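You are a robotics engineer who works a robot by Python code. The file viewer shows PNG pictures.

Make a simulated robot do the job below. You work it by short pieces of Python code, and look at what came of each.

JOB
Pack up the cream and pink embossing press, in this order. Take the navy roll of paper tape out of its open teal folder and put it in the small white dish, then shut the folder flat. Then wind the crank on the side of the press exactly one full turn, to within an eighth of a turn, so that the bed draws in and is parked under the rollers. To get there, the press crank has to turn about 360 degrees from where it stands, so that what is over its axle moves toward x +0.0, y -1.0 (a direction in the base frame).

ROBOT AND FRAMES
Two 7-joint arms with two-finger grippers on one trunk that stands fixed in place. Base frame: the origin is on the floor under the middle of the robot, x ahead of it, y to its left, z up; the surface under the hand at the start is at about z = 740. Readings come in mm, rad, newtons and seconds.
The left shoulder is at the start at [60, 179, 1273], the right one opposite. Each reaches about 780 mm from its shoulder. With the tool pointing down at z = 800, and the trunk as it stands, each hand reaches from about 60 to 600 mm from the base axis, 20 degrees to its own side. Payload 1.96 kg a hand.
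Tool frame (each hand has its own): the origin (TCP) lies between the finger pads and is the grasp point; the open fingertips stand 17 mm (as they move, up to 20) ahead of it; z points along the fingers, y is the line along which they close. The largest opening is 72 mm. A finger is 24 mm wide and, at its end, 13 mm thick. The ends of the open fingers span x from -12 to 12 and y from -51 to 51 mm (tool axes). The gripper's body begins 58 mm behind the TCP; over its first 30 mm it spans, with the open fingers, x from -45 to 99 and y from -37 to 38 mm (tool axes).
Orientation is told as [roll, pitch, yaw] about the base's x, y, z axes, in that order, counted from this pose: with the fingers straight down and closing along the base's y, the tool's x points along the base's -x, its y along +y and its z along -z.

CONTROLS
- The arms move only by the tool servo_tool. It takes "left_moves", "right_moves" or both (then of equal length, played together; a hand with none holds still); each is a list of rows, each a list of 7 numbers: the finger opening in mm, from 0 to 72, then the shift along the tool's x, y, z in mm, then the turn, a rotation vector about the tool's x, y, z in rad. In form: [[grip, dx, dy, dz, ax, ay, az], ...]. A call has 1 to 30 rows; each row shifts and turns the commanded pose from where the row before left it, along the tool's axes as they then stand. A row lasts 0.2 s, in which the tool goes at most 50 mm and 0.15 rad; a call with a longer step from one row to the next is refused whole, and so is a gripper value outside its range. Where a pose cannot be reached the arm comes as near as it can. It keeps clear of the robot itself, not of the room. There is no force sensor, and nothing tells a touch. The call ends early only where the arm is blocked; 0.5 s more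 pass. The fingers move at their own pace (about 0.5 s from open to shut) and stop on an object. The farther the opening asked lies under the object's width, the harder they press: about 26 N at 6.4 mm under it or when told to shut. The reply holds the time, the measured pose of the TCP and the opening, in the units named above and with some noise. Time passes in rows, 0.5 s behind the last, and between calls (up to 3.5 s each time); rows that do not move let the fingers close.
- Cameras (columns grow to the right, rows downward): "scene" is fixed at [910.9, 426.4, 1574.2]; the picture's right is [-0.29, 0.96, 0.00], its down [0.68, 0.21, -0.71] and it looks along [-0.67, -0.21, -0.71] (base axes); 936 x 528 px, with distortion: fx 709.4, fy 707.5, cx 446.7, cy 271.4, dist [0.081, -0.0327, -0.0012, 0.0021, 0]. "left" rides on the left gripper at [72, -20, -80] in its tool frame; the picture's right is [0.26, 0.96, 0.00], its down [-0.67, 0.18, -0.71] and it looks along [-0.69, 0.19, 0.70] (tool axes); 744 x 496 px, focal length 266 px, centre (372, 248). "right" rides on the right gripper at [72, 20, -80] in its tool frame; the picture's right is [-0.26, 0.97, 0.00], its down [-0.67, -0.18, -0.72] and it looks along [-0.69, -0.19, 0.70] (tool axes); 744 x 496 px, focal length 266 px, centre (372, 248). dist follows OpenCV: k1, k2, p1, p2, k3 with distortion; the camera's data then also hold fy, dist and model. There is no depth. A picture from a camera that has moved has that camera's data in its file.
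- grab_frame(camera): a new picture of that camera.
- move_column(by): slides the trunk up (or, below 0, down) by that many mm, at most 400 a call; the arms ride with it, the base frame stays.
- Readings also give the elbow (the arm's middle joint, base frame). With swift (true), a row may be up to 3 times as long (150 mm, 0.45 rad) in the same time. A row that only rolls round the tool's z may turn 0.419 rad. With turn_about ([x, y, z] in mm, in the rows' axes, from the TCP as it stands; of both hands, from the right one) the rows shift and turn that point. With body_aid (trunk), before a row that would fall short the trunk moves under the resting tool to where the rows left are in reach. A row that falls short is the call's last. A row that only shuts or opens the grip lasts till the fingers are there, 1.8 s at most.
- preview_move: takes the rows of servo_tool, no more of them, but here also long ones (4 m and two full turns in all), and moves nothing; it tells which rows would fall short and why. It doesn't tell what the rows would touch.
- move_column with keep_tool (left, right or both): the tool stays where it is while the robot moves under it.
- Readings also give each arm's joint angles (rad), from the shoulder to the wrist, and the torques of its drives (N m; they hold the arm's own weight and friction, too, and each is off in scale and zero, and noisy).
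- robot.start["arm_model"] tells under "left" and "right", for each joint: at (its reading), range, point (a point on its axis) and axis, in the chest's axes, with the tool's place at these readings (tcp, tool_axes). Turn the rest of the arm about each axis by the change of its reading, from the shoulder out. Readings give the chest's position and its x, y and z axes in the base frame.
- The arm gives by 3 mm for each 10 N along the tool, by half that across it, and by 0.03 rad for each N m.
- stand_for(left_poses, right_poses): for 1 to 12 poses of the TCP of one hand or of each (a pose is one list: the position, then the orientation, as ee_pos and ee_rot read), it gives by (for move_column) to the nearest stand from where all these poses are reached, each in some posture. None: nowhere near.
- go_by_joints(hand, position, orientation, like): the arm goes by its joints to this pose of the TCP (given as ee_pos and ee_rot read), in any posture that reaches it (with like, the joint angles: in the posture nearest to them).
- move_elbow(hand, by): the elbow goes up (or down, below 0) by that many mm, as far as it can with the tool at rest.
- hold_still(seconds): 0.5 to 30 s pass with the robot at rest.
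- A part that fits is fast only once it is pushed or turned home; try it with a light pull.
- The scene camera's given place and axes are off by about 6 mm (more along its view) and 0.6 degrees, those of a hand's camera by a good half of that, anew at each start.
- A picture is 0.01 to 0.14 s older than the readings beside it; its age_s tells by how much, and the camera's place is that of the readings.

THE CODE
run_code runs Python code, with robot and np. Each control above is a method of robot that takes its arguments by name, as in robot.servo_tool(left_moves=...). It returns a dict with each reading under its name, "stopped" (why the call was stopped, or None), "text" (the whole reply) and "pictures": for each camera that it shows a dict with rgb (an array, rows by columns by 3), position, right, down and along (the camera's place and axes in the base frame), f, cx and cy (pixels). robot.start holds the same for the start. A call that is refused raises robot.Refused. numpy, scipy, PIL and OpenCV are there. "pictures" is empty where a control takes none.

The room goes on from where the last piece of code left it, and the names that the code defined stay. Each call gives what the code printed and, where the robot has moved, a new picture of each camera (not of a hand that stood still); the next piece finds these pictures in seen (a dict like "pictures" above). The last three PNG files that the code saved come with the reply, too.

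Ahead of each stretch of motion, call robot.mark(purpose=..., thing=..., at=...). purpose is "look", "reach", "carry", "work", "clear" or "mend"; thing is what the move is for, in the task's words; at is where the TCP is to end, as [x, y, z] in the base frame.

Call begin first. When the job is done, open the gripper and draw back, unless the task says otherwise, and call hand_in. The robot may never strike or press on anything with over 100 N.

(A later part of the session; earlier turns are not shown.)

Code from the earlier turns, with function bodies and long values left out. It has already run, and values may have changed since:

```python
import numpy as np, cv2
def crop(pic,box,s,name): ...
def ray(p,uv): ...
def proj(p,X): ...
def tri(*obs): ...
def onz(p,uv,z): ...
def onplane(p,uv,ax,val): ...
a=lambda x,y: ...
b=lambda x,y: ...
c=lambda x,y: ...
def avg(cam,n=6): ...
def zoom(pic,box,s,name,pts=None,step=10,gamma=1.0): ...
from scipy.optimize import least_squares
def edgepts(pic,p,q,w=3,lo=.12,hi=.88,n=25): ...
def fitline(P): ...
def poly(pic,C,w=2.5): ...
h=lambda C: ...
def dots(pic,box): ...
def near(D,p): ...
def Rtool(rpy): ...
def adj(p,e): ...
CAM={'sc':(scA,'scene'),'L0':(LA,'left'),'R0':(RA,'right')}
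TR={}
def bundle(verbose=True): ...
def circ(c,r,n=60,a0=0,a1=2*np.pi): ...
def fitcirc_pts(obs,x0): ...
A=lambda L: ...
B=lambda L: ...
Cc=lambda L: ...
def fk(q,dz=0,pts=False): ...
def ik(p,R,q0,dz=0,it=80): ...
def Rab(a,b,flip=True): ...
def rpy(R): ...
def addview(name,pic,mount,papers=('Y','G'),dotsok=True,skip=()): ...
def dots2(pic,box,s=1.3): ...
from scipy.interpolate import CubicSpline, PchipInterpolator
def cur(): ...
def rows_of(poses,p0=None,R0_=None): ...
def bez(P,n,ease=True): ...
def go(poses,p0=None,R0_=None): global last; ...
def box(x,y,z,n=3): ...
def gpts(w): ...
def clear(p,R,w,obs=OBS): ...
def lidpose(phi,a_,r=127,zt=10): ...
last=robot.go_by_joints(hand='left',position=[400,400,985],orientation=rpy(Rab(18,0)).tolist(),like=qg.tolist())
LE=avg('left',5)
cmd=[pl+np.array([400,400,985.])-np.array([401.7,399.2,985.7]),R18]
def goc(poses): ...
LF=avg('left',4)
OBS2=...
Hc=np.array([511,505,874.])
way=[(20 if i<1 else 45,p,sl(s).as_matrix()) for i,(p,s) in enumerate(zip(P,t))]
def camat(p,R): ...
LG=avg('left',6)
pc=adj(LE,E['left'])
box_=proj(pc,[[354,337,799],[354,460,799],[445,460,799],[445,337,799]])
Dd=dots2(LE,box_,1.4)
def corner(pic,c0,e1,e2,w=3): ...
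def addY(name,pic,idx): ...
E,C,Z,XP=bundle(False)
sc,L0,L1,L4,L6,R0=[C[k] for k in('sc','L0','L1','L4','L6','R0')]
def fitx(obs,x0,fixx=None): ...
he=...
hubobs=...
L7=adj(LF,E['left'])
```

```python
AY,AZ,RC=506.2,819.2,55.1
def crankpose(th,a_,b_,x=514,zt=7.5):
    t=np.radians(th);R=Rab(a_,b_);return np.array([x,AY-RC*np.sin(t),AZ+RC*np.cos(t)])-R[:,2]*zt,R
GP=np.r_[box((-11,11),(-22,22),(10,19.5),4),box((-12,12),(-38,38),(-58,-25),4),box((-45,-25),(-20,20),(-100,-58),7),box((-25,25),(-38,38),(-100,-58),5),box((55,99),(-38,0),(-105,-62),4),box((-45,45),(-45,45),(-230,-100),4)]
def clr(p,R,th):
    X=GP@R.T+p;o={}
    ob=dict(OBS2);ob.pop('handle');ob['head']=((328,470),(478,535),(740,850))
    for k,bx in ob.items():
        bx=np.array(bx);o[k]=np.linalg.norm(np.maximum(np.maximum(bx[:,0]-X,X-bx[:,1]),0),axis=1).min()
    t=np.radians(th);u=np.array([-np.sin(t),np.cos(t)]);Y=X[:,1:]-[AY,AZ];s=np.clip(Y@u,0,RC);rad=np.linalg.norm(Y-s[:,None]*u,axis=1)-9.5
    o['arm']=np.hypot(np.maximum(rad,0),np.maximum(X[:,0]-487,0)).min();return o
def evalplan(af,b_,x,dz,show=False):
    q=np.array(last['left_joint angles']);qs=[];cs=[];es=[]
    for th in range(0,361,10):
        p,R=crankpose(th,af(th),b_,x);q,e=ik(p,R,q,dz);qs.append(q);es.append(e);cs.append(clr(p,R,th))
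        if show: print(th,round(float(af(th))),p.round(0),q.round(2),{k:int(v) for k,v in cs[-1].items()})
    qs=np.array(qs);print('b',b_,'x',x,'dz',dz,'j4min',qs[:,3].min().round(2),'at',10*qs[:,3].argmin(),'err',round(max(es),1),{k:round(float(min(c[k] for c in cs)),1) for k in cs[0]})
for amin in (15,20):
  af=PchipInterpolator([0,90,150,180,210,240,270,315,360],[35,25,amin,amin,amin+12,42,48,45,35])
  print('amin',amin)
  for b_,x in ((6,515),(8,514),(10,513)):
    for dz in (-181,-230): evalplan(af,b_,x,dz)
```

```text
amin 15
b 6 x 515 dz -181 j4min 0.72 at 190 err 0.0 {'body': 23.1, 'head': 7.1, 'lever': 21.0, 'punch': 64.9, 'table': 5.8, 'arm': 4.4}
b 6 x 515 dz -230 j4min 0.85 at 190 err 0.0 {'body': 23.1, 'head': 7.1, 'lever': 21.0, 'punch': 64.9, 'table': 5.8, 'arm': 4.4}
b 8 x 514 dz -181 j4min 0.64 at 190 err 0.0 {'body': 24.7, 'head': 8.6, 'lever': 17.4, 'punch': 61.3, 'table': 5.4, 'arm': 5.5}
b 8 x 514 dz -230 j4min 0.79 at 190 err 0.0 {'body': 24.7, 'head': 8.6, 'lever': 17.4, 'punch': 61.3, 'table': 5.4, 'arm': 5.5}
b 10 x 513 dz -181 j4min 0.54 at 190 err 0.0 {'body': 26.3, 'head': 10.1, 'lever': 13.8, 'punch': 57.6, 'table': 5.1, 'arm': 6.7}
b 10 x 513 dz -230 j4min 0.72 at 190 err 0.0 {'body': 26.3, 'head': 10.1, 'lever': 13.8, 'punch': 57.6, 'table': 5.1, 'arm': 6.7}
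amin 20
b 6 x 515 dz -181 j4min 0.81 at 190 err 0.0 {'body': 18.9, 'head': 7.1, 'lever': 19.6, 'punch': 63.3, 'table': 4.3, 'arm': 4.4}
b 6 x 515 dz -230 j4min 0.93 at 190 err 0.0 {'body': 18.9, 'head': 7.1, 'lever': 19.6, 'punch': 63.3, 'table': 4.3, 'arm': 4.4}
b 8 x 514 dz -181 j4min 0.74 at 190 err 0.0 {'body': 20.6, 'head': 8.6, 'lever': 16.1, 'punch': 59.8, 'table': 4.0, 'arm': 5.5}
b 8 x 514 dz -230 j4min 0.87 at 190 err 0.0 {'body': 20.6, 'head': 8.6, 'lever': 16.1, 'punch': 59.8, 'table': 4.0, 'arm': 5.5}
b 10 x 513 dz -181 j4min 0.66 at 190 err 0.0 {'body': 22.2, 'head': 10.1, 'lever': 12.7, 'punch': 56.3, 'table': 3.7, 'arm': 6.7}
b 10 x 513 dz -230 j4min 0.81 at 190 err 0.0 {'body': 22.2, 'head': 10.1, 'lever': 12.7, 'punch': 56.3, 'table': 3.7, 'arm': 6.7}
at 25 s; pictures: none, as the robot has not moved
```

```python
af=PchipInterpolator([0,90,150,180,210,240,270,315,360],[35,25,15,15,27,42,48,45,38])
BE,XG=9,514
evalplan(af,BE,XG,-181)
pg,Rg=crankpose(0,35,BE,XG);print(pg)
P,t=bez([cmd[0],pg-Rg[:,2]*30,pg],4)
appr=[(38,p,Rg) for p in P]
circle=[(13.5,*crankpose(th,af(th),BE,XG)) for th in range(15,361,15)]
pv=robot.preview_move(left_moves=rows_of(appr+circle,cmd[0],cmd[1]));print(pv['text'])
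if 'every row is in reach' in pv['text']:
    robot.mark(purpose='reach',thing='press crank',at=pg.round().tolist())
    goc(appr+[(38,pg,Rg),(13.5,pg,Rg)])
    LH=avg('left',4);L8=adj(LH,E['left'])
    zoom(L8,(260,110,500,330),6,'a.png',pts=proj(L8,[[529,506.2,874.3],[486,506.2,874.3],[486,AY,AZ]]),gamma=.7)
```

```text
b 9 x 514 dz -181 j4min 0.58 at 190 err 0.0 {'body': 25.7, 'head': 9.8, 'lever': 15.3, 'punch': 59.4, 'table': 5.3, 'arm': 6.2}
[515.17325849 501.95113931 880.36800192]
every row is in reach
time: 27.5
left_ee_pos: [514.9, 501.7, 878.7]
left_ee_rot: [-0.611, -0.132, -3.049]
left_width: 17.0
left_joint angles: [0.499, 1.094, 0.141, 1.101, 2.248, -1.045, 0.119]
left_joint torques: [1.4, -20.3, -1.48, -6.81, -1.55, -0.47, -0.01]
left_elbow: [286.6, 295.6, 1184.6]
right_ee_pos: [339.2, 25.1, 1017.3]
right_ee_rot: [-0.002, 0.003, 0.0]
right_width: 71.9
right_joint angles: [-0.485, 0.122, 0.152, 2.059, -0.024, 0.963, 0.649]
right_joint torques: [0.07, -8.03, 0.64, -5.05, -0.01, 0.06, 0.0]
right_elbow: [116.9, -146.6, 1357.2]
left joints allow a turn about the tool's z of: [3.142, -3.142]
trunk travel left (down, up): [-638.0, 352.0]
chest position: [2.5, 1.1, 1092.6]
chest axes: [[1.0, -0.0001, -0.0023], [0.0001, 1.0, -0.0013], [0.0023, 0.0013, 1.0]]
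cmd [515.2 502.  880.4]
at 27 s; pictures: scene, left, a.png
```

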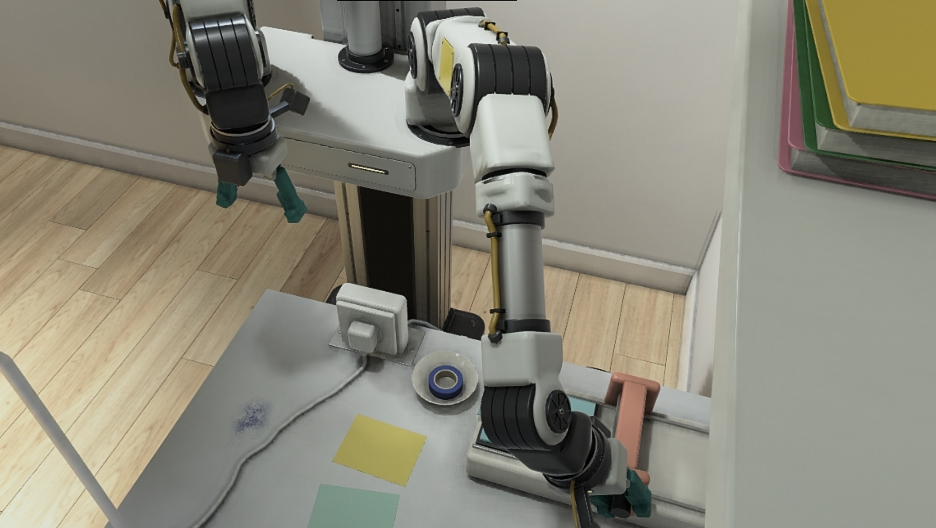

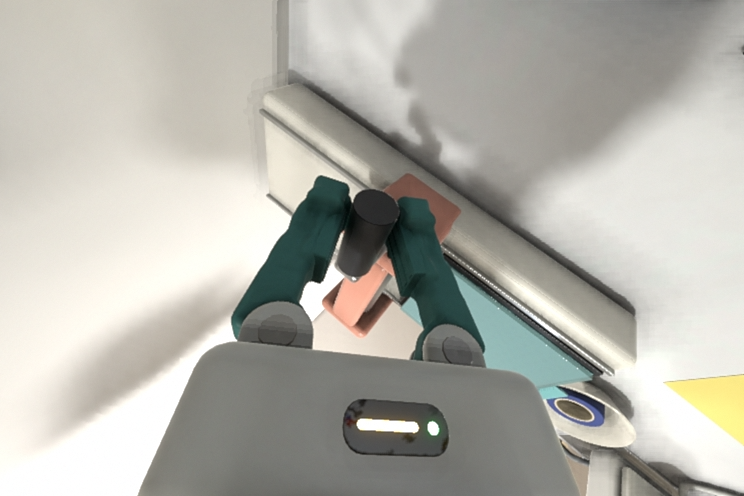

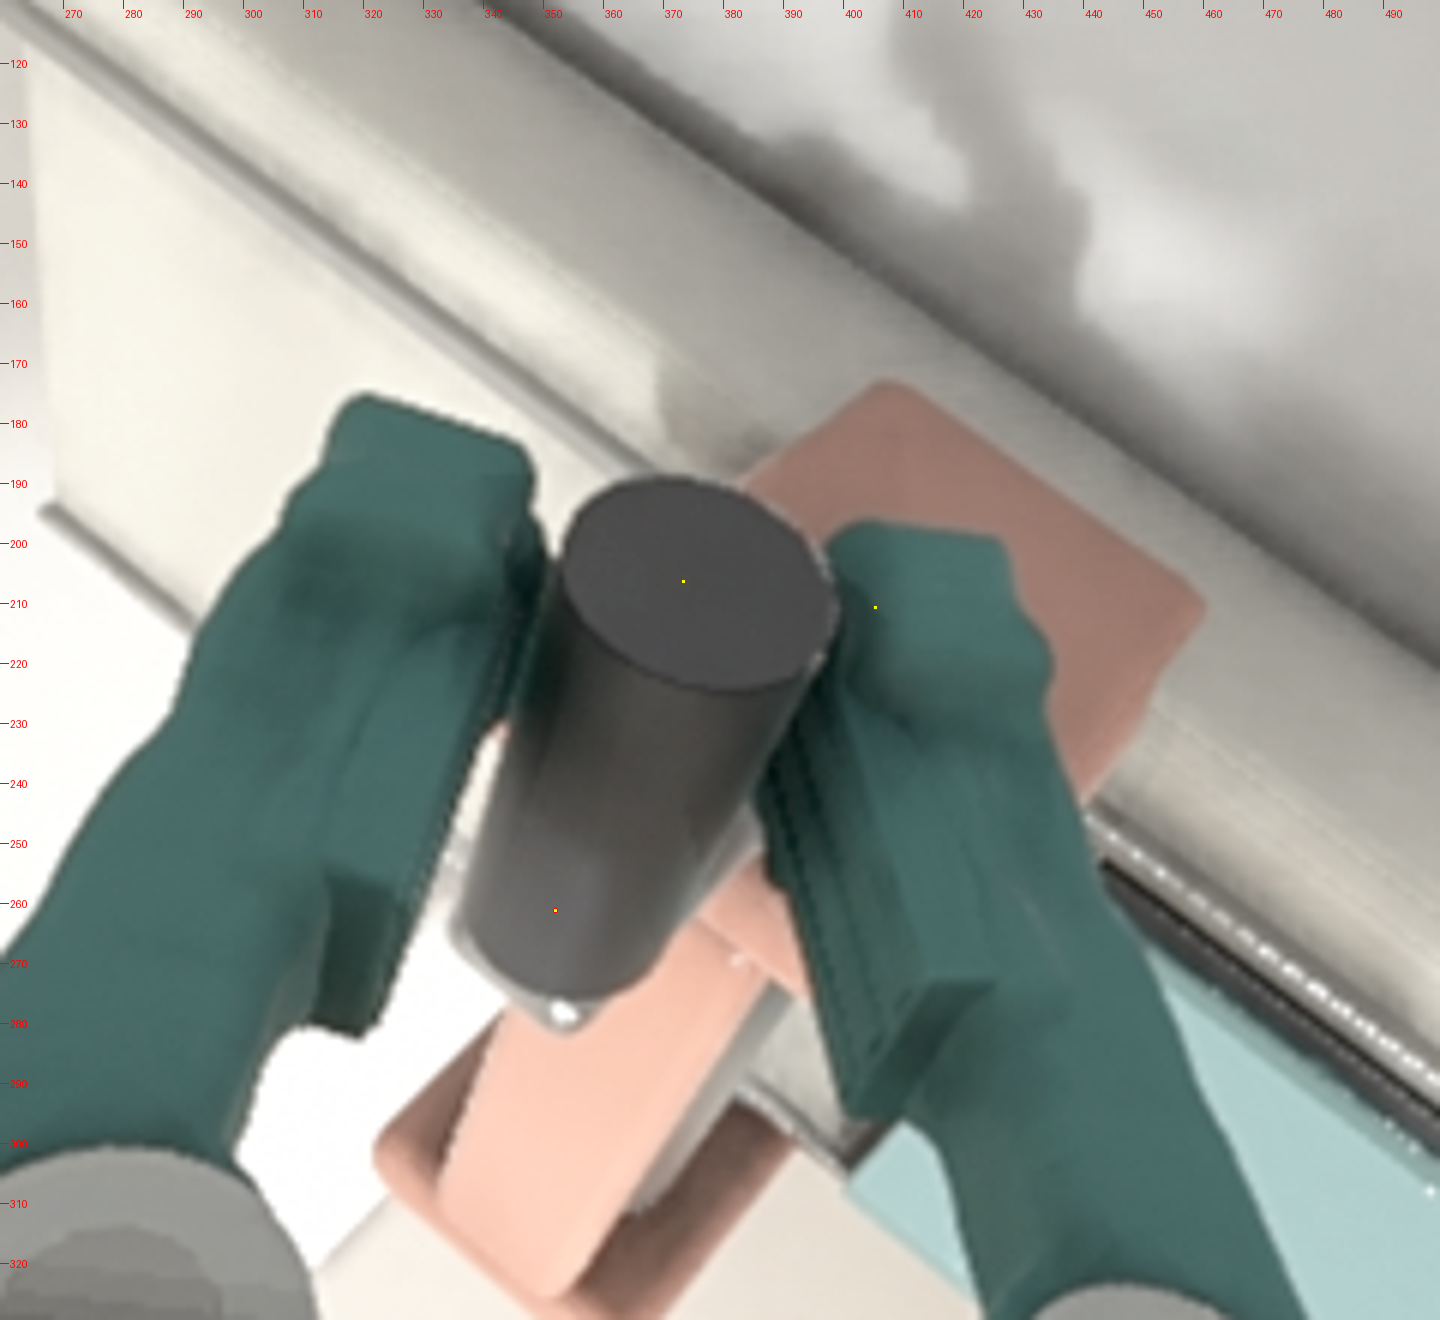

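```python
af=PchipInterpolator([0,90,150,180,210,240,270,315,360],[35,24,14,14,26,42,48,45,38])
ths=[4,11,20,30,41,52,63,74,85,96,106,114,120]
robot.mark(purpose='work',thing='press crank',at=crankpose(360,af(360),BE,XG,6.7)[0].round().tolist())
goc([(13.5,*crankpose(th,af(th),BE,XG,6.7)) for th in ths])
LH=avg('left',3);L8=adj(LH,E['left']);t_=np.radians(120);hy,hz=AY-RC*np.sin(t_),AZ+RC*np.cos(t_)
zoom(L8,(220,110,500,350),5,'a.png',pts=proj(L8,[[529,hy,hz],[486,hy,hz],[486,AY,AZ]]),gamma=.7)
```

```text
time: 30.4
left_ee_pos: [515.2, 457.6, 796.7]
left_ee_rot: [-0.317, -0.156, -3.09]
left_width: 13.3
left_joint angles: [0.583, 1.265, 0.297, 1.012, 2.377, -1.026, -0.005]
left_joint torques: [0.06, -18.12, 0.62, -3.61, -0.51, -0.18, 0.04]
left_elbow: [289.3, 317.5, 1141.9]
right_ee_pos: [339.1, 25.3, 1017.2]
right_ee_rot: [-0.002, 0.003, 0.0]
right_width: 71.9
right_joint angles: [-0.485, 0.122, 0.152, 2.059, -0.023, 0.962, 0.649]
right_joint torques: [-0.01, -7.93, 0.78, -5.11, 0.04, 0.05, -0.05]
right_elbow: [115.2, -142.6, 1357.7]
left joints allow a turn about the tool's z of: [3.142, -3.142]
trunk travel left (down, up): [-638.0, 352.0]
chest position: [2.1, 1.3, 1092.7]
chest axes: [[1.0, 0.0, -0.002], [0.0, 1.0, -0.0015], [0.002, 0.0015, 1.0]]
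cmd [515.  456.4 797.9]
at 30 s; pictures: scene, left, a.png
```

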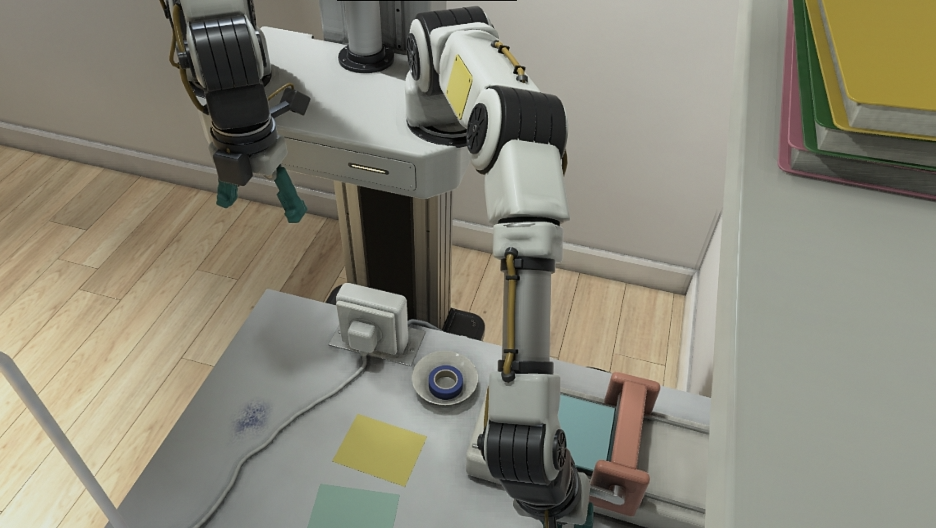

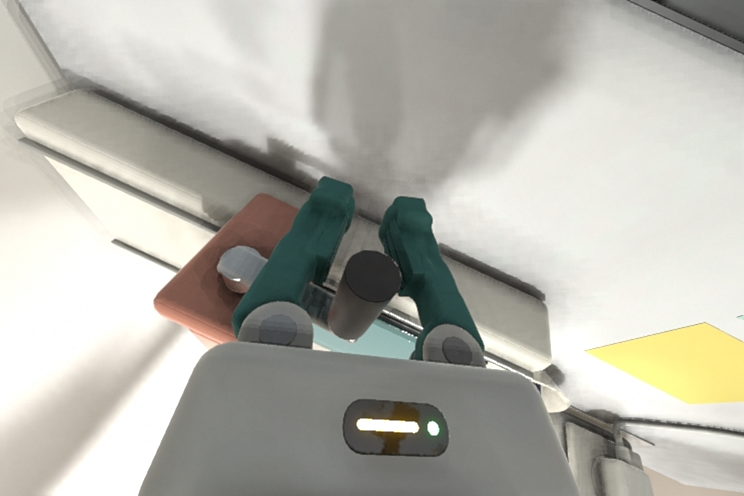

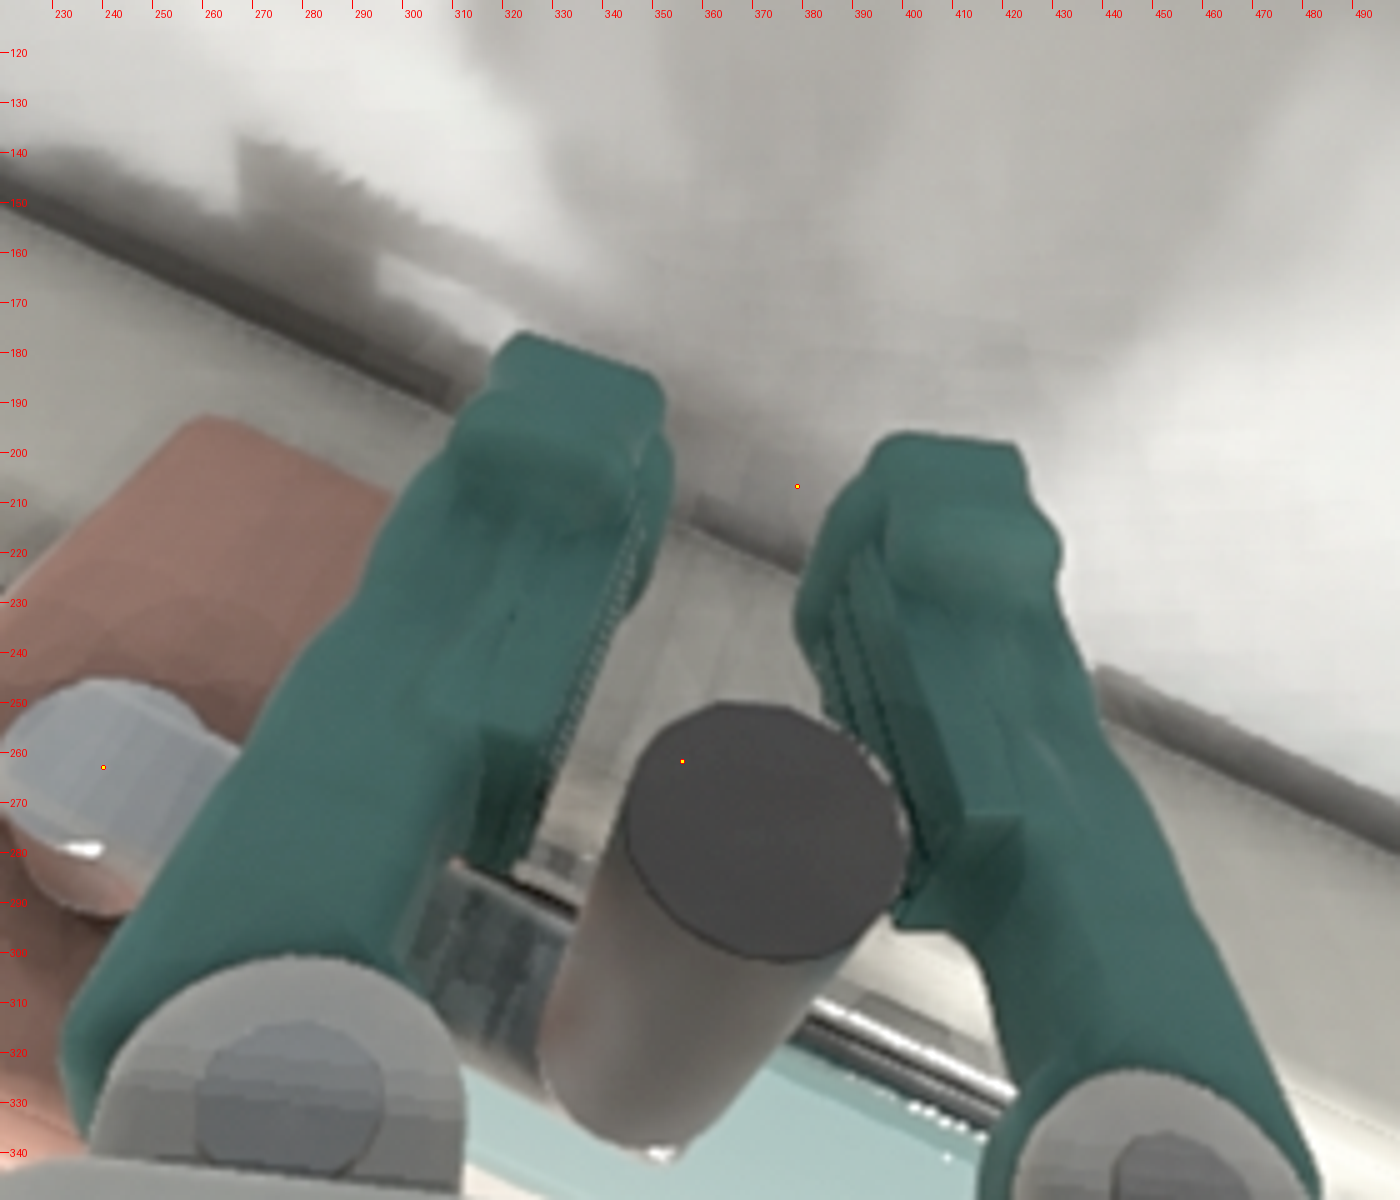

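```python
LH=avg('left',6);L8=adj(LH,E['left']);p_,R_=cur()
f=fitx([(L8,[(344.7,274),(348,261),(355,253.5),(364,249.8),(377,251),(390,258),(399,270),(401,282),(395,294),(385,300.5),(375,302),(360,297),(349,287)])],[529,452,815,9.4],529.3);print(f)
hy,hz=f[0][1:3];print('theta',np.degrees(np.arctan2(AY-hy,hz-AZ)),'R',np.hypot(AY-hy,hz-AZ),'in tool',R_.T@(np.array([514,hy,hz])-p_))
print('hub',fitx([(L8,[(219.5,260),(226,250),(240,245.3),(252,248),(259,254),(222,269),(228,276),(238,280)])],[486,AY,AZ,9.4],486))
def toolpt(cam,p,R,uv,x):
    o,d=ray(cam,uv);o=R.T@(o-p);d=R.T@d;return (o+d*(x-o[0])/d[0]).round(1)
for x in (6,9,12):
    print(x,'+fin pad',[toolpt(L8,p_,R_,uv,x) for uv in ((397,216),(412,273),(424,273))],'-fin pad',[toolpt(L8,p_,R_,uv,x) for uv in ((346,200),(329,259),(316,256))])
for x in (-6,-9,-12):
    print(x,'+fin far',[toolpt(L8,p_,R_,uv,x) for uv in ((378.5,232),(398,294))],'-fin far',[toolpt(L8,p_,R_,uv,x) for uv in ((349,227),(323,284))])
print('tips',[toolpt(L8,p_,R_,uv,9) for uv in ((324,176),(350,185),(397,196),(422,198))])
scC=avg('scene',4);zoom(dict(sc,rgb=scC['rgb']),(540,360,720,528),7,'a.png',gamma=.7);zoom(L8,(290,160,460,350),7,'b.png',gamma=.55)
```

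```text
(array([529. , 450.1, 821.4,   9.5]), array([-0. , -0.1, -0. ,  0.2, -0. , -0.1,  0. ,  0.1, -0.1, -0. ,  0.1, -0. ,  0.1]))
theta 87.754257434105 R 56.14312068276928 in tool [ -5.40351762  -0.4711239  -25.26578793]
hub (array([486. , 506.4, 818.4,   8.9]), array([ 0. ,  0.4,  0.2, -0.2, -0.2, -0.6, -0.2,  0.7]))
6 +fin pad [array([ 6. , 11.7, 10.7]), array([  6. ,  15.2, -21.1]), array([  6. ,  20.1, -20.1])] -fin pad [array([  6. , -11.7,  14.3]), array([  6. , -15.2, -21.3]), array([  6. , -19.7, -21. ])]
9 +fin pad [array([ 9. , 10.4,  6.7]), array([  9. ,  13.8, -23.8]), array([  9. ,  18.4, -22.8])] -fin pad [array([  9. , -12. ,  10.1]), array([  9. , -15.4, -24. ]), array([  9. , -19.7, -23.7])]
12 +fin pad [array([12. ,  9.1,  2.6]), array([ 12. ,  12.3, -26.4]), array([ 12. ,  16.8, -25.5])] -fin pad [array([ 12. , -12.3,   5.9]), array([ 12. , -15.5, -26.6]), array([ 12. , -19.6, -26.3])]
-6 +fin far [array([-6. ,  6.6, 11.4]), array([ -6. ,  13.9, -22.6])] -fin far [array([-6. , -7.7, 10.7]), array([ -6. , -15.4, -23.4])]
-9 +fin far [array([-9. ,  7.5, 14.8]), array([ -9. ,  15.1, -20.4])] -fin far [array([-9. , -7.2, 14.2]), array([ -9. , -15.3, -21.2])]
-12 +fin far [array([-12. ,   8.5,  18.3]), array([-12. ,  16.3, -18.2])] -fin far [array([-12. ,  -6.8,  17.6]), array([-12. , -15.2, -19. ])]
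tips [array([  9. , -23. ,  24.4]), array([  9. , -10.9,  22. ]), array([ 9. , 11.5, 21.8]), array([ 9. , 24.5, 25. ])]
at 30 s; pictures: a.png, b.png
```

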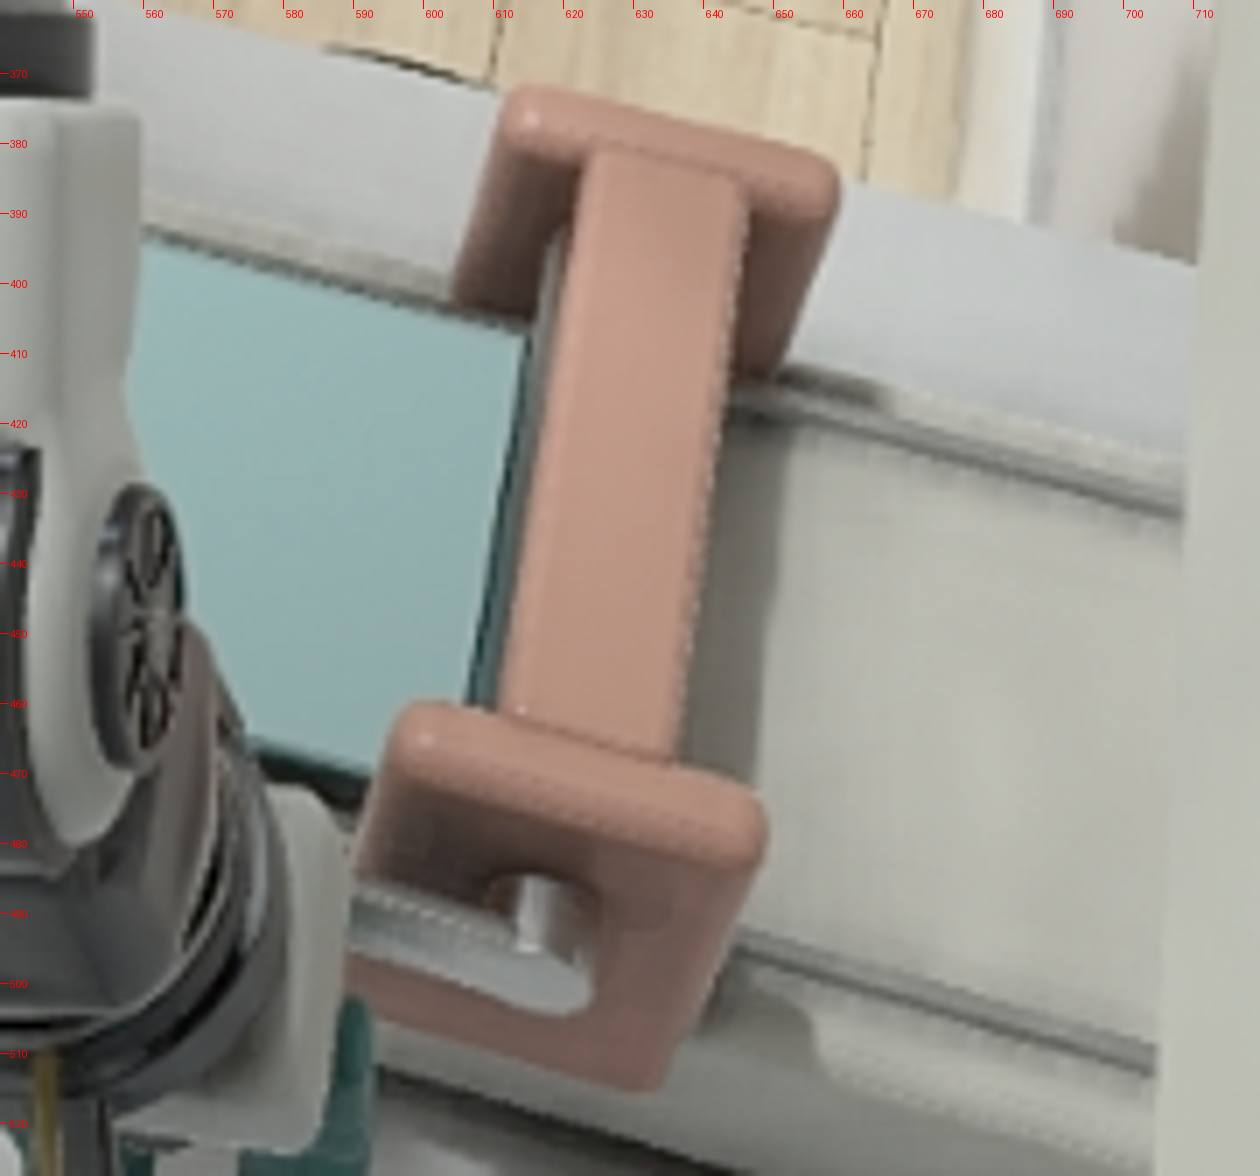

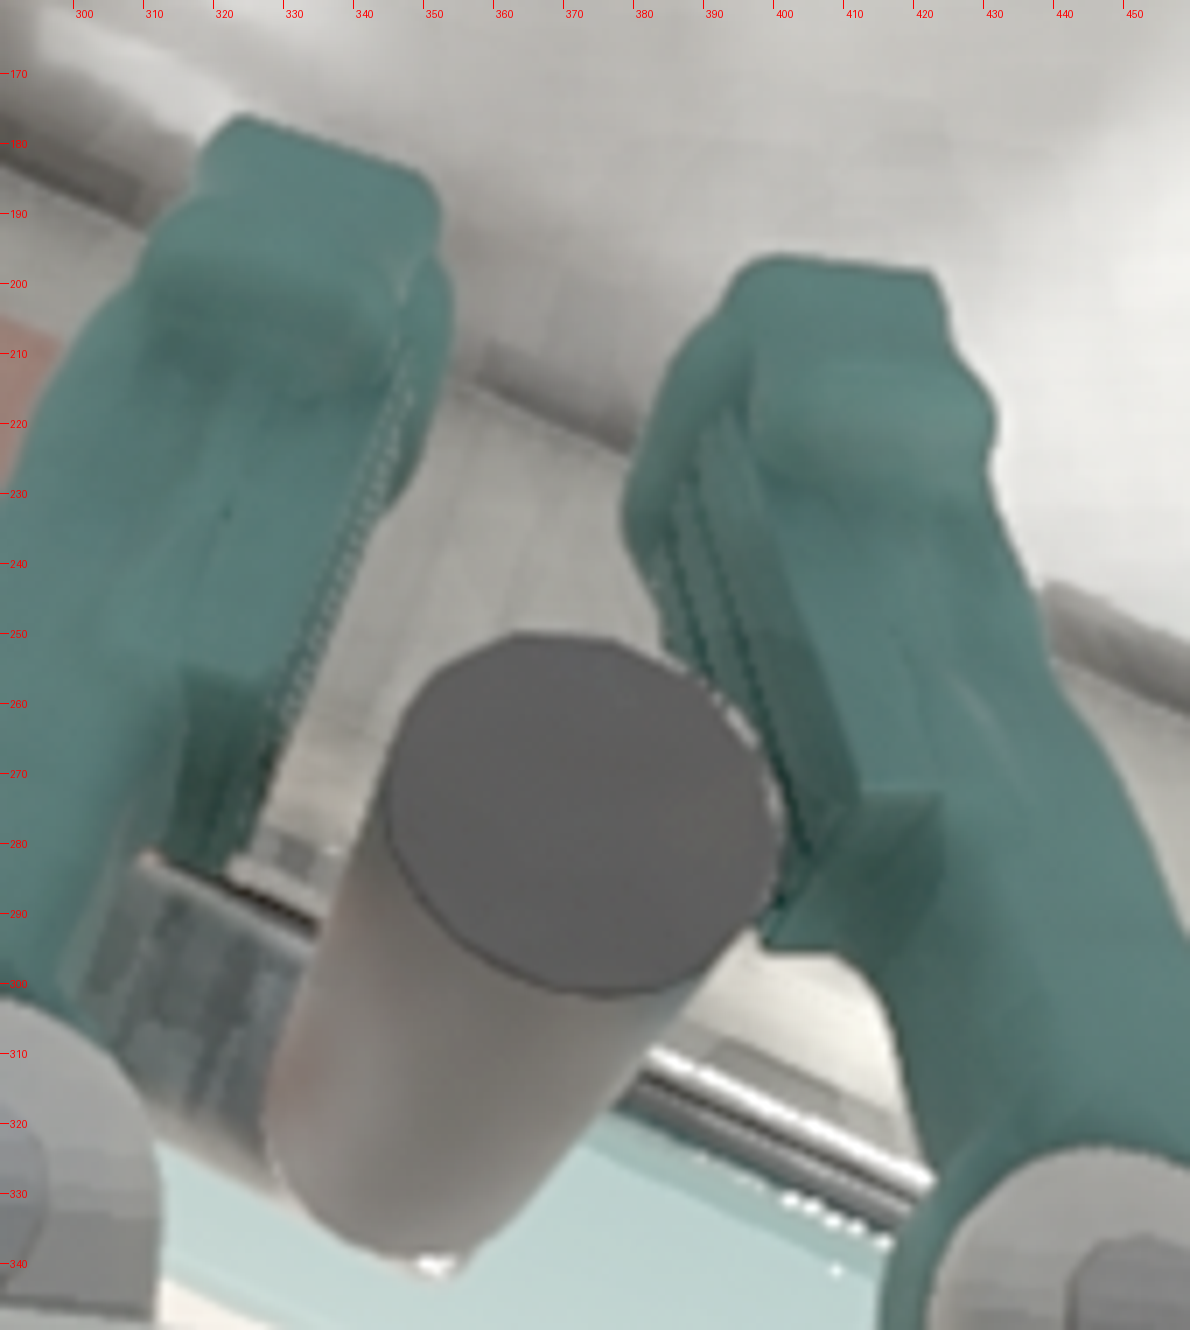

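```python
def force(q,dtau):
    p,R,P,Ax=fk(np.array(q),-181,True);J=np.cross(Ax,(p+R[:,2]*6-P))/1000
    w=1/np.array([.3,.5,.4,.3,.06,.06,.04]);F=np.linalg.lstsq(J*w[:,None],-np.array(dtau)*w,rcond=None)[0]
    return F.round(1),(R.T@F).round(1),(J@F+dtau).round(2)
print(force([0.499,1.094,0.141,1.101,2.248,-1.045,0.119],[1.35,-3.0,-1.6,-2.4,-.9,-.05,0]))
import shutil;print(shutil.which('gcc'),shutil.which('cc'))
try:
    import numba;print('numba')
except Exception as e: print(e)
```

```text
(array([-0.7, -3.4, -4.8]), array([-0.4,  5.5,  2.1]), array([ 0.04,  0.13, -0.2 , -0.29,  0.03, -0.  ,  0.  ]))
None None
No module named 'numba'
at 30 s; pictures: none, as the robot has not moved
```

```python
import itertools
HYP=np.array([(rig,mu,T) for rig in (1,0) for mu in (.5,1.) for T in (40,200,500)],float)
def sim(keys,th0,hyp=HYP,n=500,w0=None,log=None):
    # keys: rows of (grip, y, z, a) of the TCP
    keys=np.array(keys,float);rig,mu,T=hyp.T;m=len(hyp)
    th=np.full(m,np.radians(th0));d=np.zeros((m,2));w=np.full(m,w0 or keys[0,0]);ft=np.zeros((2,m));psi=np.zeros(m);r=9.4;sp=None;out=[];Fm=np.zeros(m)
    for k in range(len(keys)-1):
        for i in range(n):
            g,y,z,a_=keys[k]+(keys[k+1]-keys[k])*(i+1)/n;g=keys[k+1,0];a_=np.radians(a_)
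            u=np.array([np.sin(a_),-np.cos(a_)]);nn=np.array([np.cos(a_),np.sin(a_)])
            H=np.c_[AY-RC*np.sin(th),AZ+RC*np.cos(th)];tg=np.c_[-np.cos(th),-np.sin(th)]
            rel=H-[y,z];zt=rel@u-d[:,0];lt=rel@nn-d[:,1];gam=np.radians(12.4-(w-13.3)*.43)
            ang=np.where(rig>0,th,psi)-a_
            Fz=np.zeros(m);Fl=np.zeros(m);M=np.zeros(m);Nn=np.zeros(m);new=[]
            for j,s in enumerate((1,-1)):
                dist=((w/2+(7-zt)*np.tan(gam))-s*lt)*np.cos(gam);zc=zt+r*np.sin(gam)
                N=18*np.maximum(r-dist,0)*((zc<17)&(zc>-24))
                sl=zt/np.cos(gam)-s*r*ang;new.append(sl)
                if sp is not None: ft[j]-=20*(sl-sp[j])
                ft[j]=np.clip(ft[j],-mu*N,mu*N)
                Fz+=-N*np.sin(gam)+ft[j]*np.cos(gam);Fl+=-s*(N*np.cos(gam)+ft[j]*np.sin(gam));M+=-s*r*ft[j];Nn+=N*np.cos(gam)/2
            sp=new
            F=Fz[:,None]*u+Fl[:,None]*nn;tq=(F*tg).sum(1)*RC+M*rig
            th+=np.sign(tq)*np.maximum(np.abs(tq)-T,0)/RC**2*.012;psi+=M/r**2*.012
            d[:,0]+=.012*(-Fz-d[:,0]/.3);d[:,1]+=.012*(-Fl-d[:,1]/.18)
            w+=np.clip(.03*(Nn-np.clip(7*(w-g),-26,26)),-.04,.04);Fm=np.maximum(Fm,np.hypot(Fz,Fl))
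        out.append(np.c_[np.degrees(th),zt,np.hypot(Fz,Fl),w])
    return np.array(out),Fm
def key(g,th,a_,zt):
    t=np.radians(th);A_=np.radians(a_);return (g,AY-RC*np.sin(t)-zt*np.sin(A_),AZ+RC*np.cos(t)+zt*np.cos(A_),float(a_))
o,Fm=sim([key(13.5,0,35,6.7)]*3+[key(13.5,th,af(th),6.7) for th in ths],0,w0=20)
for hh,x,f_ in zip(HYP,o[-1],Fm): print(hh,x.round(1),f_.round(0))
```

```text
Traceback (most recent call last):
  File "code34", line 32, in <module>
    o,Fm=sim([key(13.5,0,35,6.7)]*3+[key(13.5,th,af(th),6.7) for th in ths],0,w0=20)
         ~~~^^^^^^^^^^^^^^^^^^^^^^^^^^^^^^^^^^^^^^^^^^^^^^^^^^^^^^^^^^^^^^^^^^^^^^^^
  File "code34", line 27, in sim
    w+=np.clip(.03*(Nn-np.clip(7*(w-g),-26,26)),-.04,.04);Fm=np.maximum(Fm,np.hypot(Fz,Fl))
    ^^^^^^^^^^^^^^^^^^^^^^^^^^^^^^^^^^^^^^^^^^^^^^^^^^^^^
numpy._core._exceptions._UFuncOutputCastingError: Cannot cast ufunc 'add' output from dtype('float64') to dtype('int64') with casting rule 'same_kind'
at 30 s; pictures: none, as the robot has not moved
```

```python
o,Fm=sim([key(13.5,0,35,6.7)]*3+[key(13.5,th,af(th),6.7) for th in ths],0,w0=20.)
print(o[1][:,3].round(1))
for hh,x,f_ in zip(HYP,o[-1],Fm): print(hh,x.round(1),f_.round(0))
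```

```text
[16.5 16.5 16.5 16.5 16.5 16.5 16.5 16.5 16.5 16.5 16.5 16.5]
[ 1.   0.5 40. ] [108.9  -3.6   6.1  14.2] 12.0
[  1.    0.5 200. ] [ 99.8 -12.6   0.   13.5] 14.0
[  1.    0.5 500. ] [ 88.6 -23.    0.   13.5] 19.0
[ 1.  1. 40.] [108.8  -3.6   6.1  14.2] 13.0
[  1.   1. 200.] [107.9  -3.6   7.3  14.2] 15.0
[  1.   1. 500.] [102.1 -10.5   0.   13.5] 20.0
[ 0.   0.5 40. ] [119.2   6.4   1.7  16.5] 3.0
[  0.    0.5 200. ] [118.3   6.4   4.7  16.5] 6.0
[  0.    0.5 500. ] [116.4   6.2  10.2  16.5] 11.0
[ 0.  1. 40.] [119.2   6.4   1.7  16.5] 3.0
[  0.   1. 200.] [118.3   6.4   4.7  16.5] 6.0
[  0.   1. 500.] [116.4   6.2  10.2  16.5] 11.0
at 30 s; pictures: none, as the robot has not moved
```

```python
H2=np.array([(rig,mu,T) for rig in (1,0) for mu in (.25,.35,.5,.7,1.,1.4) for T in (50,150,300,450,600,800,1100,1500)],float)
o,Fm=sim([key(13.5,0,35,6.7)]*3+[key(13.5,th,af(th),6.7) for th in ths],0,hyp=H2,w0=20.,n=300)
ok=np.abs(o[-1][:,0]-88)<5
for hh,x,f_ in zip(H2[ok],o[-1][ok],Fm[ok]): print(hh,x.round(1),f_.round(0))
HM=np.r_[H2[ok],[[1,1,100],[0,1,100],[1,1,400]]]
def report(keys,th0,w0,marks):
    o,Fm=sim(keys,th0,hyp=HM,w0=w0,n=300)
    for j,hh in enumerate(HM): print(hh,' '.join('%d/%d/%d'%tuple(o[k,j,:3].round()) for k in marks),'max',Fm[j].round())
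tt=np.arange(88,361,8.)
a1=PchipInterpolator([88,125,150,180,210,240,270,315,360],[20,36,28,14,26,44,55,58,45]);z1=PchipInterpolator([88,130,160,190,220,260,360],[11,6,7,7.5,5,-1,-1])
print('full squeeze',tt[[4,8,12,16,20,24,28,31,34]])
report([key(0,88,20,11)]*2+[key(0,t,a1(t),z1(t)) for t in tt],88,22.,[2+k-1 for k in (4,8,12,16,20,24,28,31,34)])
```

```text
[  1.     0.25 150.  ] [ 93.  -19.    0.   13.5] 14.0
[  1.     0.25 300.  ] [ 88.1 -23.5   0.   13.5] 17.0
[  1.     0.25 450.  ] [ 84.5 -26.7   0.   13.5] 19.0
[  1.     0.35 300.  ] [ 90.  -21.8   0.   13.5] 17.0
[  1.     0.35 450.  ] [ 86.2 -25.2   0.   13.5] 19.0
[  1.     0.35 600.  ] [ 83.2 -27.9   0.   13.5] 21.0
[  1.    0.5 450. ] [ 89.1 -22.6   0.   13.5] 19.0
[  1.    0.5 600. ] [ 85.7 -25.7   0.   13.5] 21.0
[  1.    0.7 600. ] [ 90.1 -21.7   0.   13.5] 21.0
[  1.    0.7 800. ] [ 85.8 -25.6   0.   13.5] 25.0
[  1.   1. 800.] [ 92.8 -19.2   0.   13.5] 29.0
[   1.    1. 1100.] [ 87.3 -24.2   0.   13.5] 35.0
[  0.     0.25 150.  ] [ 92.6 -19.4   0.   13.5] 12.0
[  0.     0.25 300.  ] [ 86.6 -24.8   0.   13.5] 17.0
[  0.     0.35 300.  ] [ 88.  -23.6   0.   13.5] 15.0
[  0.    0.7 800. ] [ 85.2 -26.1   0.   13.5] 19.0
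full squeeze [120. 152. 184. 216. 248. 280. 312. 336. 360.]
[  1.     0.25 150.  ] 108/-4/11 109/-33/0 109/-43/0 109/-59/0 109/-78/0 109/-74/0 109/-51/0 92/-34/0 5/-13/33 max 1667.0
[  1.     0.25 300.  ] 103/-10/19 103/-38/0 103/-48/0 103/-65/0 103/-83/0 103/-78/0 103/-55/0 86/-41/0 5/-13/33 max 1611.0
[  1.     0.25 450.  ] 100/-13/26 100/-41/0 100/-51/0 100/-67/0 100/-85/0 100/-80/0 100/-57/0 100/-29/0 6/-13/34 max 1577.0
[  1.     0.35 300.  ] 119/8/8 146/2/15 180/1/26 214/1/18 246/-2/10 279/-5/15 315/-7/13 344/-13/17 364/-12/30 max 34.0
[  1.     0.35 450.  ] 107/-4/14 108/-34/0 108/-44/0 108/-61/0 108/-79/0 108/-75/0 108/-52/0 91/-35/0 6/-15/39 max 1656.0
[  1.     0.35 600.  ] 102/-9/22 102/-39/0 102/-49/0 102/-65/0 102/-84/0 102/-79/0 102/-56/0 102/-27/0 7/-15/40 max 1601.0
[  1.    0.5 450. ] 118/8/11 145/2/17 178/-2/36 213/-1/25 246/-3/17 279/-5/18 311/-5/16 338/-8/16 360/-7/20 max 40.0
[  1.    0.5 600. ] 117/8/13 144/2/19 178/-3/41 212/-1/28 245/-4/20 278/-5/20 309/-3/18 329/1/17 351/6/29 max 43.0
[  1.    0.7 600. ] 117/8/15 145/3/19 177/-3/42 212/-4/36 245/-6/26 278/-7/24 310/-5/20 330/-1/19 352/4/26 max 45.0
[  1.    0.7 800. ] 116/8/18 143/2/22 176/-4/46 211/-4/41 244/-7/31 277/-7/27 308/-4/23 328/0/22 350/5/31 max 48.0
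[  1.   1. 800.] 116/9/20 143/3/22 176/-3/44 211/-6/44 244/-8/35 278/-10/33 310/-7/27 331/-3/25 352/1/27 max 47.0
[   1.    1. 1100.] 114/8/25 142/2/28 175/-4/49 209/-6/49 243/-9/40 277/-10/39 307/-6/32 328/-2/29 350/3/33 max 51.0
[  0.     0.25 150.  ] 106/-7/14 106/-35/0 106/-45/0 106/-62/0 106/-80/0 106/-76/0 106/-53/0 89/-36/0 5/-12/30 max 1645.0
[  0.     0.25 300.  ] 99/-14/27 100/-41/0 100/-51/0 100/-67/0 100/-85/0 100/-80/0 100/-57/0 100/-29/0 5/-12/30 max 1574.0
[  0.     0.35 300.  ] 121/10/8 152/9/8 182/8/8 214/7/10 246/2/10 277/1/11 308/1/9 331/1/8 356/1/11 max 11.0
[  0.    0.7 800. ] 119/10/17 150/10/17 181/10/19 212/10/23 243/5/24 273/4/24 302/5/19 324/5/18 351/5/26 max 26.0
[  1.   1. 100.] 120/9/9 147/3/13 179/-3/38 213/-5/38 247/-8/27 281/-8/23 319/-12/17 349/-18/24 368/-19/50 max 52.0
[  0.   1. 100.] 123/11/4 154/11/10 184/10/10 215/10/17 245/10/32 274/9/29 302/9/17 324/9/7 352/9/28 max 32.0
[  1.   1. 400.] 118/9/14 145/3/17 178/-3/40 212/-6/41 246/-8/31 279/-9/27 315/-10/21 346/-16/24 366/-17/47 max 47.0
at 30 s; pictures: none, as the robot has not moved
```

```python
def key2(g,th,a_,zt,lat=0):
    k=np.array(key(g,th,a_,zt));A_=np.radians(a_);k[1]+=lat*np.cos(A_);k[2]+=lat*np.sin(A_);return k
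def plan(T):
    return [key2(*t) for t in T]
# grip, crank angle, tilt a, handle ahead of TCP, sideways offset (+ toward upper finger)
T1=[(22,88,20,-22,0),(22,88,27,-16,0),(22,88,35,-10,0),(22,88,43,-5,0),(22,90,51,-1,-1),(22,96,59,3,-2),(22,105,66,5,-3),(22,115,72,6,-3),(22,125,76,7,-4),(22,135,78,8,-4),(22,144,78,8,-4),(22,150,75,9,-3),
    (22,150,67,9,0),(22,149,59,9,0),(22,148,51,10,0),(22,148,43,10,0),(22,148,35,11,0),(22,148,27,11,0),(22,150,20,11,1),(22,156,15,10,2),(22,166,14,8,3),(22,178,14,7,3),(22,190,15,7,3),(22,202,19,7,3),
    (22,214,26,7,3),(22,226,34,6,3),(22,238,42,5,3),(22,250,50,4,3),(22,262,57,3,3),(22,274,63,2,3),(22,286,68,1,3),(22,298,71,0,3),(22,309,72,0,3),(8,319,72,0,3),(8,328,72,0,2),(8,337,72,0,1),(8,346,72,0,0),(8,354,72,0,0),(8,360,72,0,0),(8,363,72,0,0)]
K=plan(T1);mk=[5,8,10,11,17,19,21,23,27,31,34,36,38]
print([T1[k+1][1] for k in mk])
report(K,88,18.,mk)
```

```text
[105, 135, 150, 150, 150, 166, 190, 214, 262, 309, 337, 354, 363]
[  1.     0.25 150.  ] 103/3/10 133/5/13 147/6/9 147/6/0 147/9/6 164/6/10 190/6/7 214/6/6 261/4/6 307/1/7 340/-4/7 359/-7/10 369/-8/15 max 15.0
[  1.     0.25 300.  ] 101/1/14 131/4/17 142/2/12 142/2/0 142/4/14 162/4/17 189/6/10 213/6/9 260/3/9 306/2/10 338/-4/10 357/-6/11 366/-6/12 max 23.0
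[  1.     0.25 450.  ] 100/0/18 129/2/20 139/-1/16 139/-2/0 139/1/18 158/1/26 188/5/14 212/6/12 260/3/12 304/2/13 336/-3/13 353/-3/13 363/-4/12 max 33.0
[  1.     0.35 300.  ] 101/0/16 130/3/18 143/3/12 143/3/0 143/5/12 161/2/21 188/5/11 213/6/10 260/3/9 306/1/10 338/-4/11 357/-7/12 367/-7/13 max 22.0
[  1.     0.35 450.  ] 99/-1/20 128/1/21 140/1/15 140/-1/0 140/2/17 157/-1/32 187/5/15 212/5/13 260/3/12 305/2/13 336/-3/14 352/-2/13 361/-1/12 max 32.0
[  1.     0.35 600.  ] 98/-2/24 126/0/25 137/-1/18 137/-3/0 137/-1/20 153/-4/40 186/4/19 211/5/16 259/3/15 303/2/16 334/-2/16 349/0/15 357/2/15 max 41.0
[  1.    0.5 450. ] 99/-2/23 127/0/23 141/2/15 141/0/0 141/3/16 157/-1/30 187/4/18 212/5/14 260/2/12 305/1/13 336/-4/15 352/-2/14 360/-1/13 max 34.0
[  1.    0.5 600. ] 98/-3/24 126/0/25 139/0/17 139/-2/0 139/1/18 155/-3/37 185/2/23 211/4/18 259/2/15 304/1/16 335/-3/18 350/-1/17 358/1/16 max 42.0
[  1.    0.7 600. ] 98/-3/24 126/0/25 140/2/18 140/-1/0 140/1/17 155/-2/35 183/-1/32 211/3/21 259/1/17 304/1/16 335/-4/19 350/-2/19 358/0/17 max 43.0
[  1.    0.7 800. ] 97/-3/27 125/-1/28 138/1/21 138/-2/0 138/-1/20 152/-4/43 180/-4/45 209/2/27 258/0/21 303/1/19 333/-3/23 348/0/22 356/1/21 max 53.0
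[  1.   1. 800.] 97/-3/27 125/-1/28 138/1/21 138/-2/0 138/-1/19 152/-4/42 179/-7/54 208/-1/36 258/-1/24 304/-1/20 334/-5/25 349/-3/24 357/-1/23 max 57.0
[   1.    1. 1100.] 95/-3/31 123/-1/32 136/1/27 136/-4/0 136/-3/22 148/-6/52 173/-9/63 204/-5/52 256/-3/33 302/-1/26 332/-4/30 347/-1/29 355/0/27 max 70.0
[  0.     0.25 150.  ] 103/3/9 133/6/12 144/3/10 144/3/0 145/7/9 166/8/7 190/7/6 214/7/6 261/3/6 306/2/8 337/-2/7 354/-2/5 363/-2/4 max 14.0
[  0.     0.25 300.  ] 102/2/13 131/4/16 139/-1/14 139/-1/0 140/2/17 164/7/11 189/7/9 213/7/9 260/3/9 305/3/11 335/0/9 352/0/8 361/0/6 max 20.0
[  0.     0.35 300.  ] 102/2/13 131/4/16 139/-1/14 139/-1/0 140/2/17 164/7/11 189/7/9 213/7/9 260/3/9 305/3/11 334/1/9 351/1/8 361/1/7 max 20.0
[  0.    0.7 800. ] 98/0/23 125/-1/28 130/-9/26 130/-9/5 130/-6/27 154/-1/37 186/6/19 211/7/18 258/4/18 301/5/22 328/4/18 345/4/17 354/4/17 max 53.0
[  1.   1. 100.] 101/-2/20 129/1/20 144/3/10 144/3/0 145/6/10 162/3/19 188/3/15 214/5/9 261/2/5 308/0/6 339/-5/11 360/-8/12 370/-10/18 max 24.0
[  0.   1. 100.] 104/3/8 134/7/11 146/5/9 146/5/0 147/8/6 166/8/6 190/7/5 214/7/5 261/3/5 307/1/7 337/-1/6 354/-1/4 363/-1/3 max 12.0
[  1.   1. 400.] 99/-2/22 127/0/23 141/2/14 142/1/0 142/3/14 158/0/29 183/-3/37 211/3/19 260/1/14 306/0/12 337/-5/17 357/-8/17 368/-10/20 max 39.0
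at 30 s; pictures: none, as the robot has not moved
```

```python
GP=np.r_[box((-11,11),(-25,25),(10,21),4),box((-12,12),(-38,38),(-58,-48),4),box((-12,12),(-29,29),(-25,0),3),box((-45,-25),(-20,20),(-100,-58),7),box((-25,25),(-38,38),(-100,-58),5),box((55,99),(-38,0),(-105,-62),4),box((-45,45),(-45,45),(-230,-100),4)]
def pose(g,th,a_,zt,lat=0):
    p,R=crankpose(th,a_,BE,XG,zt);A_=np.radians(a_);return (g,p+lat*np.array([0,np.cos(A_),np.sin(A_)]),R)
def check(T):
    q=np.array(last['left_joint angles'])
    for t in T:
        g,p,R=pose(*t);q,e=ik(p,R,q,-181);print(t,p.round(0),q.round(2),round(e,1),{k:round(float(v)) for k,v in clr(p,R,t[1]).items()})
TA0=[(22,88,23,-21,0),(22,88,31,-14,0),(22,88,39,-8,0),(22,88,47,-2,0),(22,88,55,2,0)]
TA=[(22,92,62,4,-1),(22,100,68,5,-2),(22,110,72,6,-3),(22,120,75,7,-3),(22,129,76,8,-3),(22,137,75,8,-3),(22,142,74,8,-3)]
check(TA0+TA)
print(robot.preview_move(left_moves=rows_of([pose(*t) for t in TA0+TA],cmd[0],cmd[1]))['text'])
report(plan([TA0[0]]+TA0+TA),88,18.,[4,6,8,10,11])
```

```text
(22, 88, 23, -21, 0) [511. 459. 802.] [ 0.54  1.24  0.24  1.07  2.32 -0.99  0.08] 0.0 {'body': 28, 'head': 27, 'lever': 57, 'punch': 85, 'table': 32, 'arm': 12}
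(22, 88, 31, -14, 0) [512. 458. 809.] [ 0.46  1.21  0.16  1.13  2.24 -0.97  0.23] 0.0 {'body': 29, 'head': 28, 'lever': 67, 'punch': 85, 'table': 37, 'arm': 11}
(22, 88, 39, -8, 0) [513. 456. 815.] [ 0.37  1.2   0.07  1.16  2.16 -0.98  0.37] 0.0 {'body': 30, 'head': 29, 'lever': 75, 'punch': 86, 'table': 42, 'arm': 12}
(22, 88, 47, -2, 0) [514. 453. 820.] [ 0.28  1.22 -0.    1.18  2.09 -1.01  0.5 ] 0.0 {'body': 31, 'head': 30, 'lever': 82, 'punch': 86, 'table': 46, 'arm': 13}
(22, 88, 55, 2, 0) [514. 450. 822.] [ 0.2   1.26 -0.07  1.17  2.03 -1.06  0.62] 0.0 {'body': 31, 'head': 30, 'lever': 87, 'punch': 87, 'table': 49, 'arm': 13}
(22, 92, 62, 4, -1) [515. 447. 818.] [ 0.14  1.33 -0.12  1.13  1.99 -1.12  0.71] 0.0 {'body': 30, 'head': 31, 'lever': 87, 'punch': 85, 'table': 46, 'arm': 13}
(22, 100, 68, 5, -2) [515. 447. 810.] [ 0.1   1.42 -0.17  1.06  1.96 -1.18  0.77] 0.0 {'body': 16, 'head': 31, 'lever': 85, 'punch': 80, 'table': 38, 'arm': 14}
(22, 110, 72, 6, -3) [515. 448. 799.] [ 0.08  1.5  -0.19  0.98  1.95 -1.22  0.8 ] 0.0 {'body': 11, 'head': 31, 'lever': 81, 'punch': 72, 'table': 29, 'arm': 14}
(22, 120, 75, 7, -3) [515. 451. 791.] [ 0.08  1.57 -0.21  0.9   1.94 -1.26  0.81] 0.0 {'body': 11, 'head': 31, 'lever': 76, 'punch': 62, 'table': 21, 'arm': 14}
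(22, 129, 76, 8, -3) [515. 455. 784.] [ 0.09  1.62 -0.22  0.84  1.93 -1.27  0.8 ] 0.0 {'body': 11, 'head': 31, 'lever': 71, 'punch': 54, 'table': 14, 'arm': 14}
(22, 137, 75, 8, -3) [515. 460. 778.] [ 0.11  1.64 -0.21  0.82  1.93 -1.26  0.79] 0.0 {'body': 11, 'head': 31, 'lever': 64, 'punch': 47, 'table': 8, 'arm': 14}
(22, 142, 74, 8, -3) [515. 464. 775.] [ 0.12  1.64 -0.21  0.81  1.94 -1.24  0.77] 0.0 {'body': 11, 'head': 31, 'lever': 59, 'punch': 42, 'table': 5, 'arm': 14}
every row is in reach
[  1.     0.25 150.  ] 88/2/0 97/3/8 118/5/10 135/7/9 140/6/8 max 10.0
[  1.     0.25 300.  ] 88/2/0 96/2/12 117/4/13 133/5/12 136/3/12 max 13.0
[  1.     0.25 450.  ] 88/2/0 95/2/14 116/4/15 130/3/16 133/1/16 max 16.0
[  1.     0.35 300.  ] 88/2/0 96/2/12 117/4/13 133/6/12 137/5/11 max 13.0
[  1.     0.35 450.  ] 88/2/0 95/2/14 116/4/15 131/4/15 135/2/15 max 16.0
[  1.     0.35 600.  ] 88/2/0 94/2/16 115/3/18 129/3/18 132/1/18 max 18.0
[  1.    0.5 450. ] 88/2/0 95/2/14 116/4/15 132/5/14 136/4/14 max 16.0
[  1.    0.5 600. ] 88/2/0 94/2/16 115/3/18 130/4/17 134/2/17 max 18.0
[  1.    0.7 600. ] 88/2/0 94/2/16 115/3/18 132/6/17 135/5/16 max 18.0
[  1.    0.7 800. ] 88/2/0 93/1/20 113/3/22 130/5/21 133/3/20 max 22.0
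[  1.   1. 800.] 88/2/0 93/1/20 113/3/22 130/5/21 135/6/20 max 22.0
[   1.    1. 1100.] 88/2/0 92/1/25 111/3/27 128/5/27 132/4/26 max 27.0
[  0.     0.25 150.  ] 88/2/0 98/3/7 118/5/9 134/5/10 138/4/10 max 10.0
[  0.     0.25 300.  ] 88/2/0 96/3/11 117/4/13 131/3/14 134/1/15 max 15.0
[  0.     0.35 300.  ] 88/2/0 96/3/11 117/4/13 131/3/14 134/1/15 max 15.0
[  0.    0.7 800. ] 88/2/0 93/1/21 112/1/24 124/-3/27 126/-6/28 max 28.0
[  1.   1. 100.] 88/2/0 97/2/9 118/4/10 136/7/8 142/8/7 max 11.0
[  0.   1. 100.] 88/2/0 98/3/6 119/6/8 135/6/9 139/5/9 max 9.0
[  1.   1. 400.] 88/2/0 96/2/13 116/4/15 133/6/13 139/7/12 max 15.0
at 30 s; pictures: scene
```

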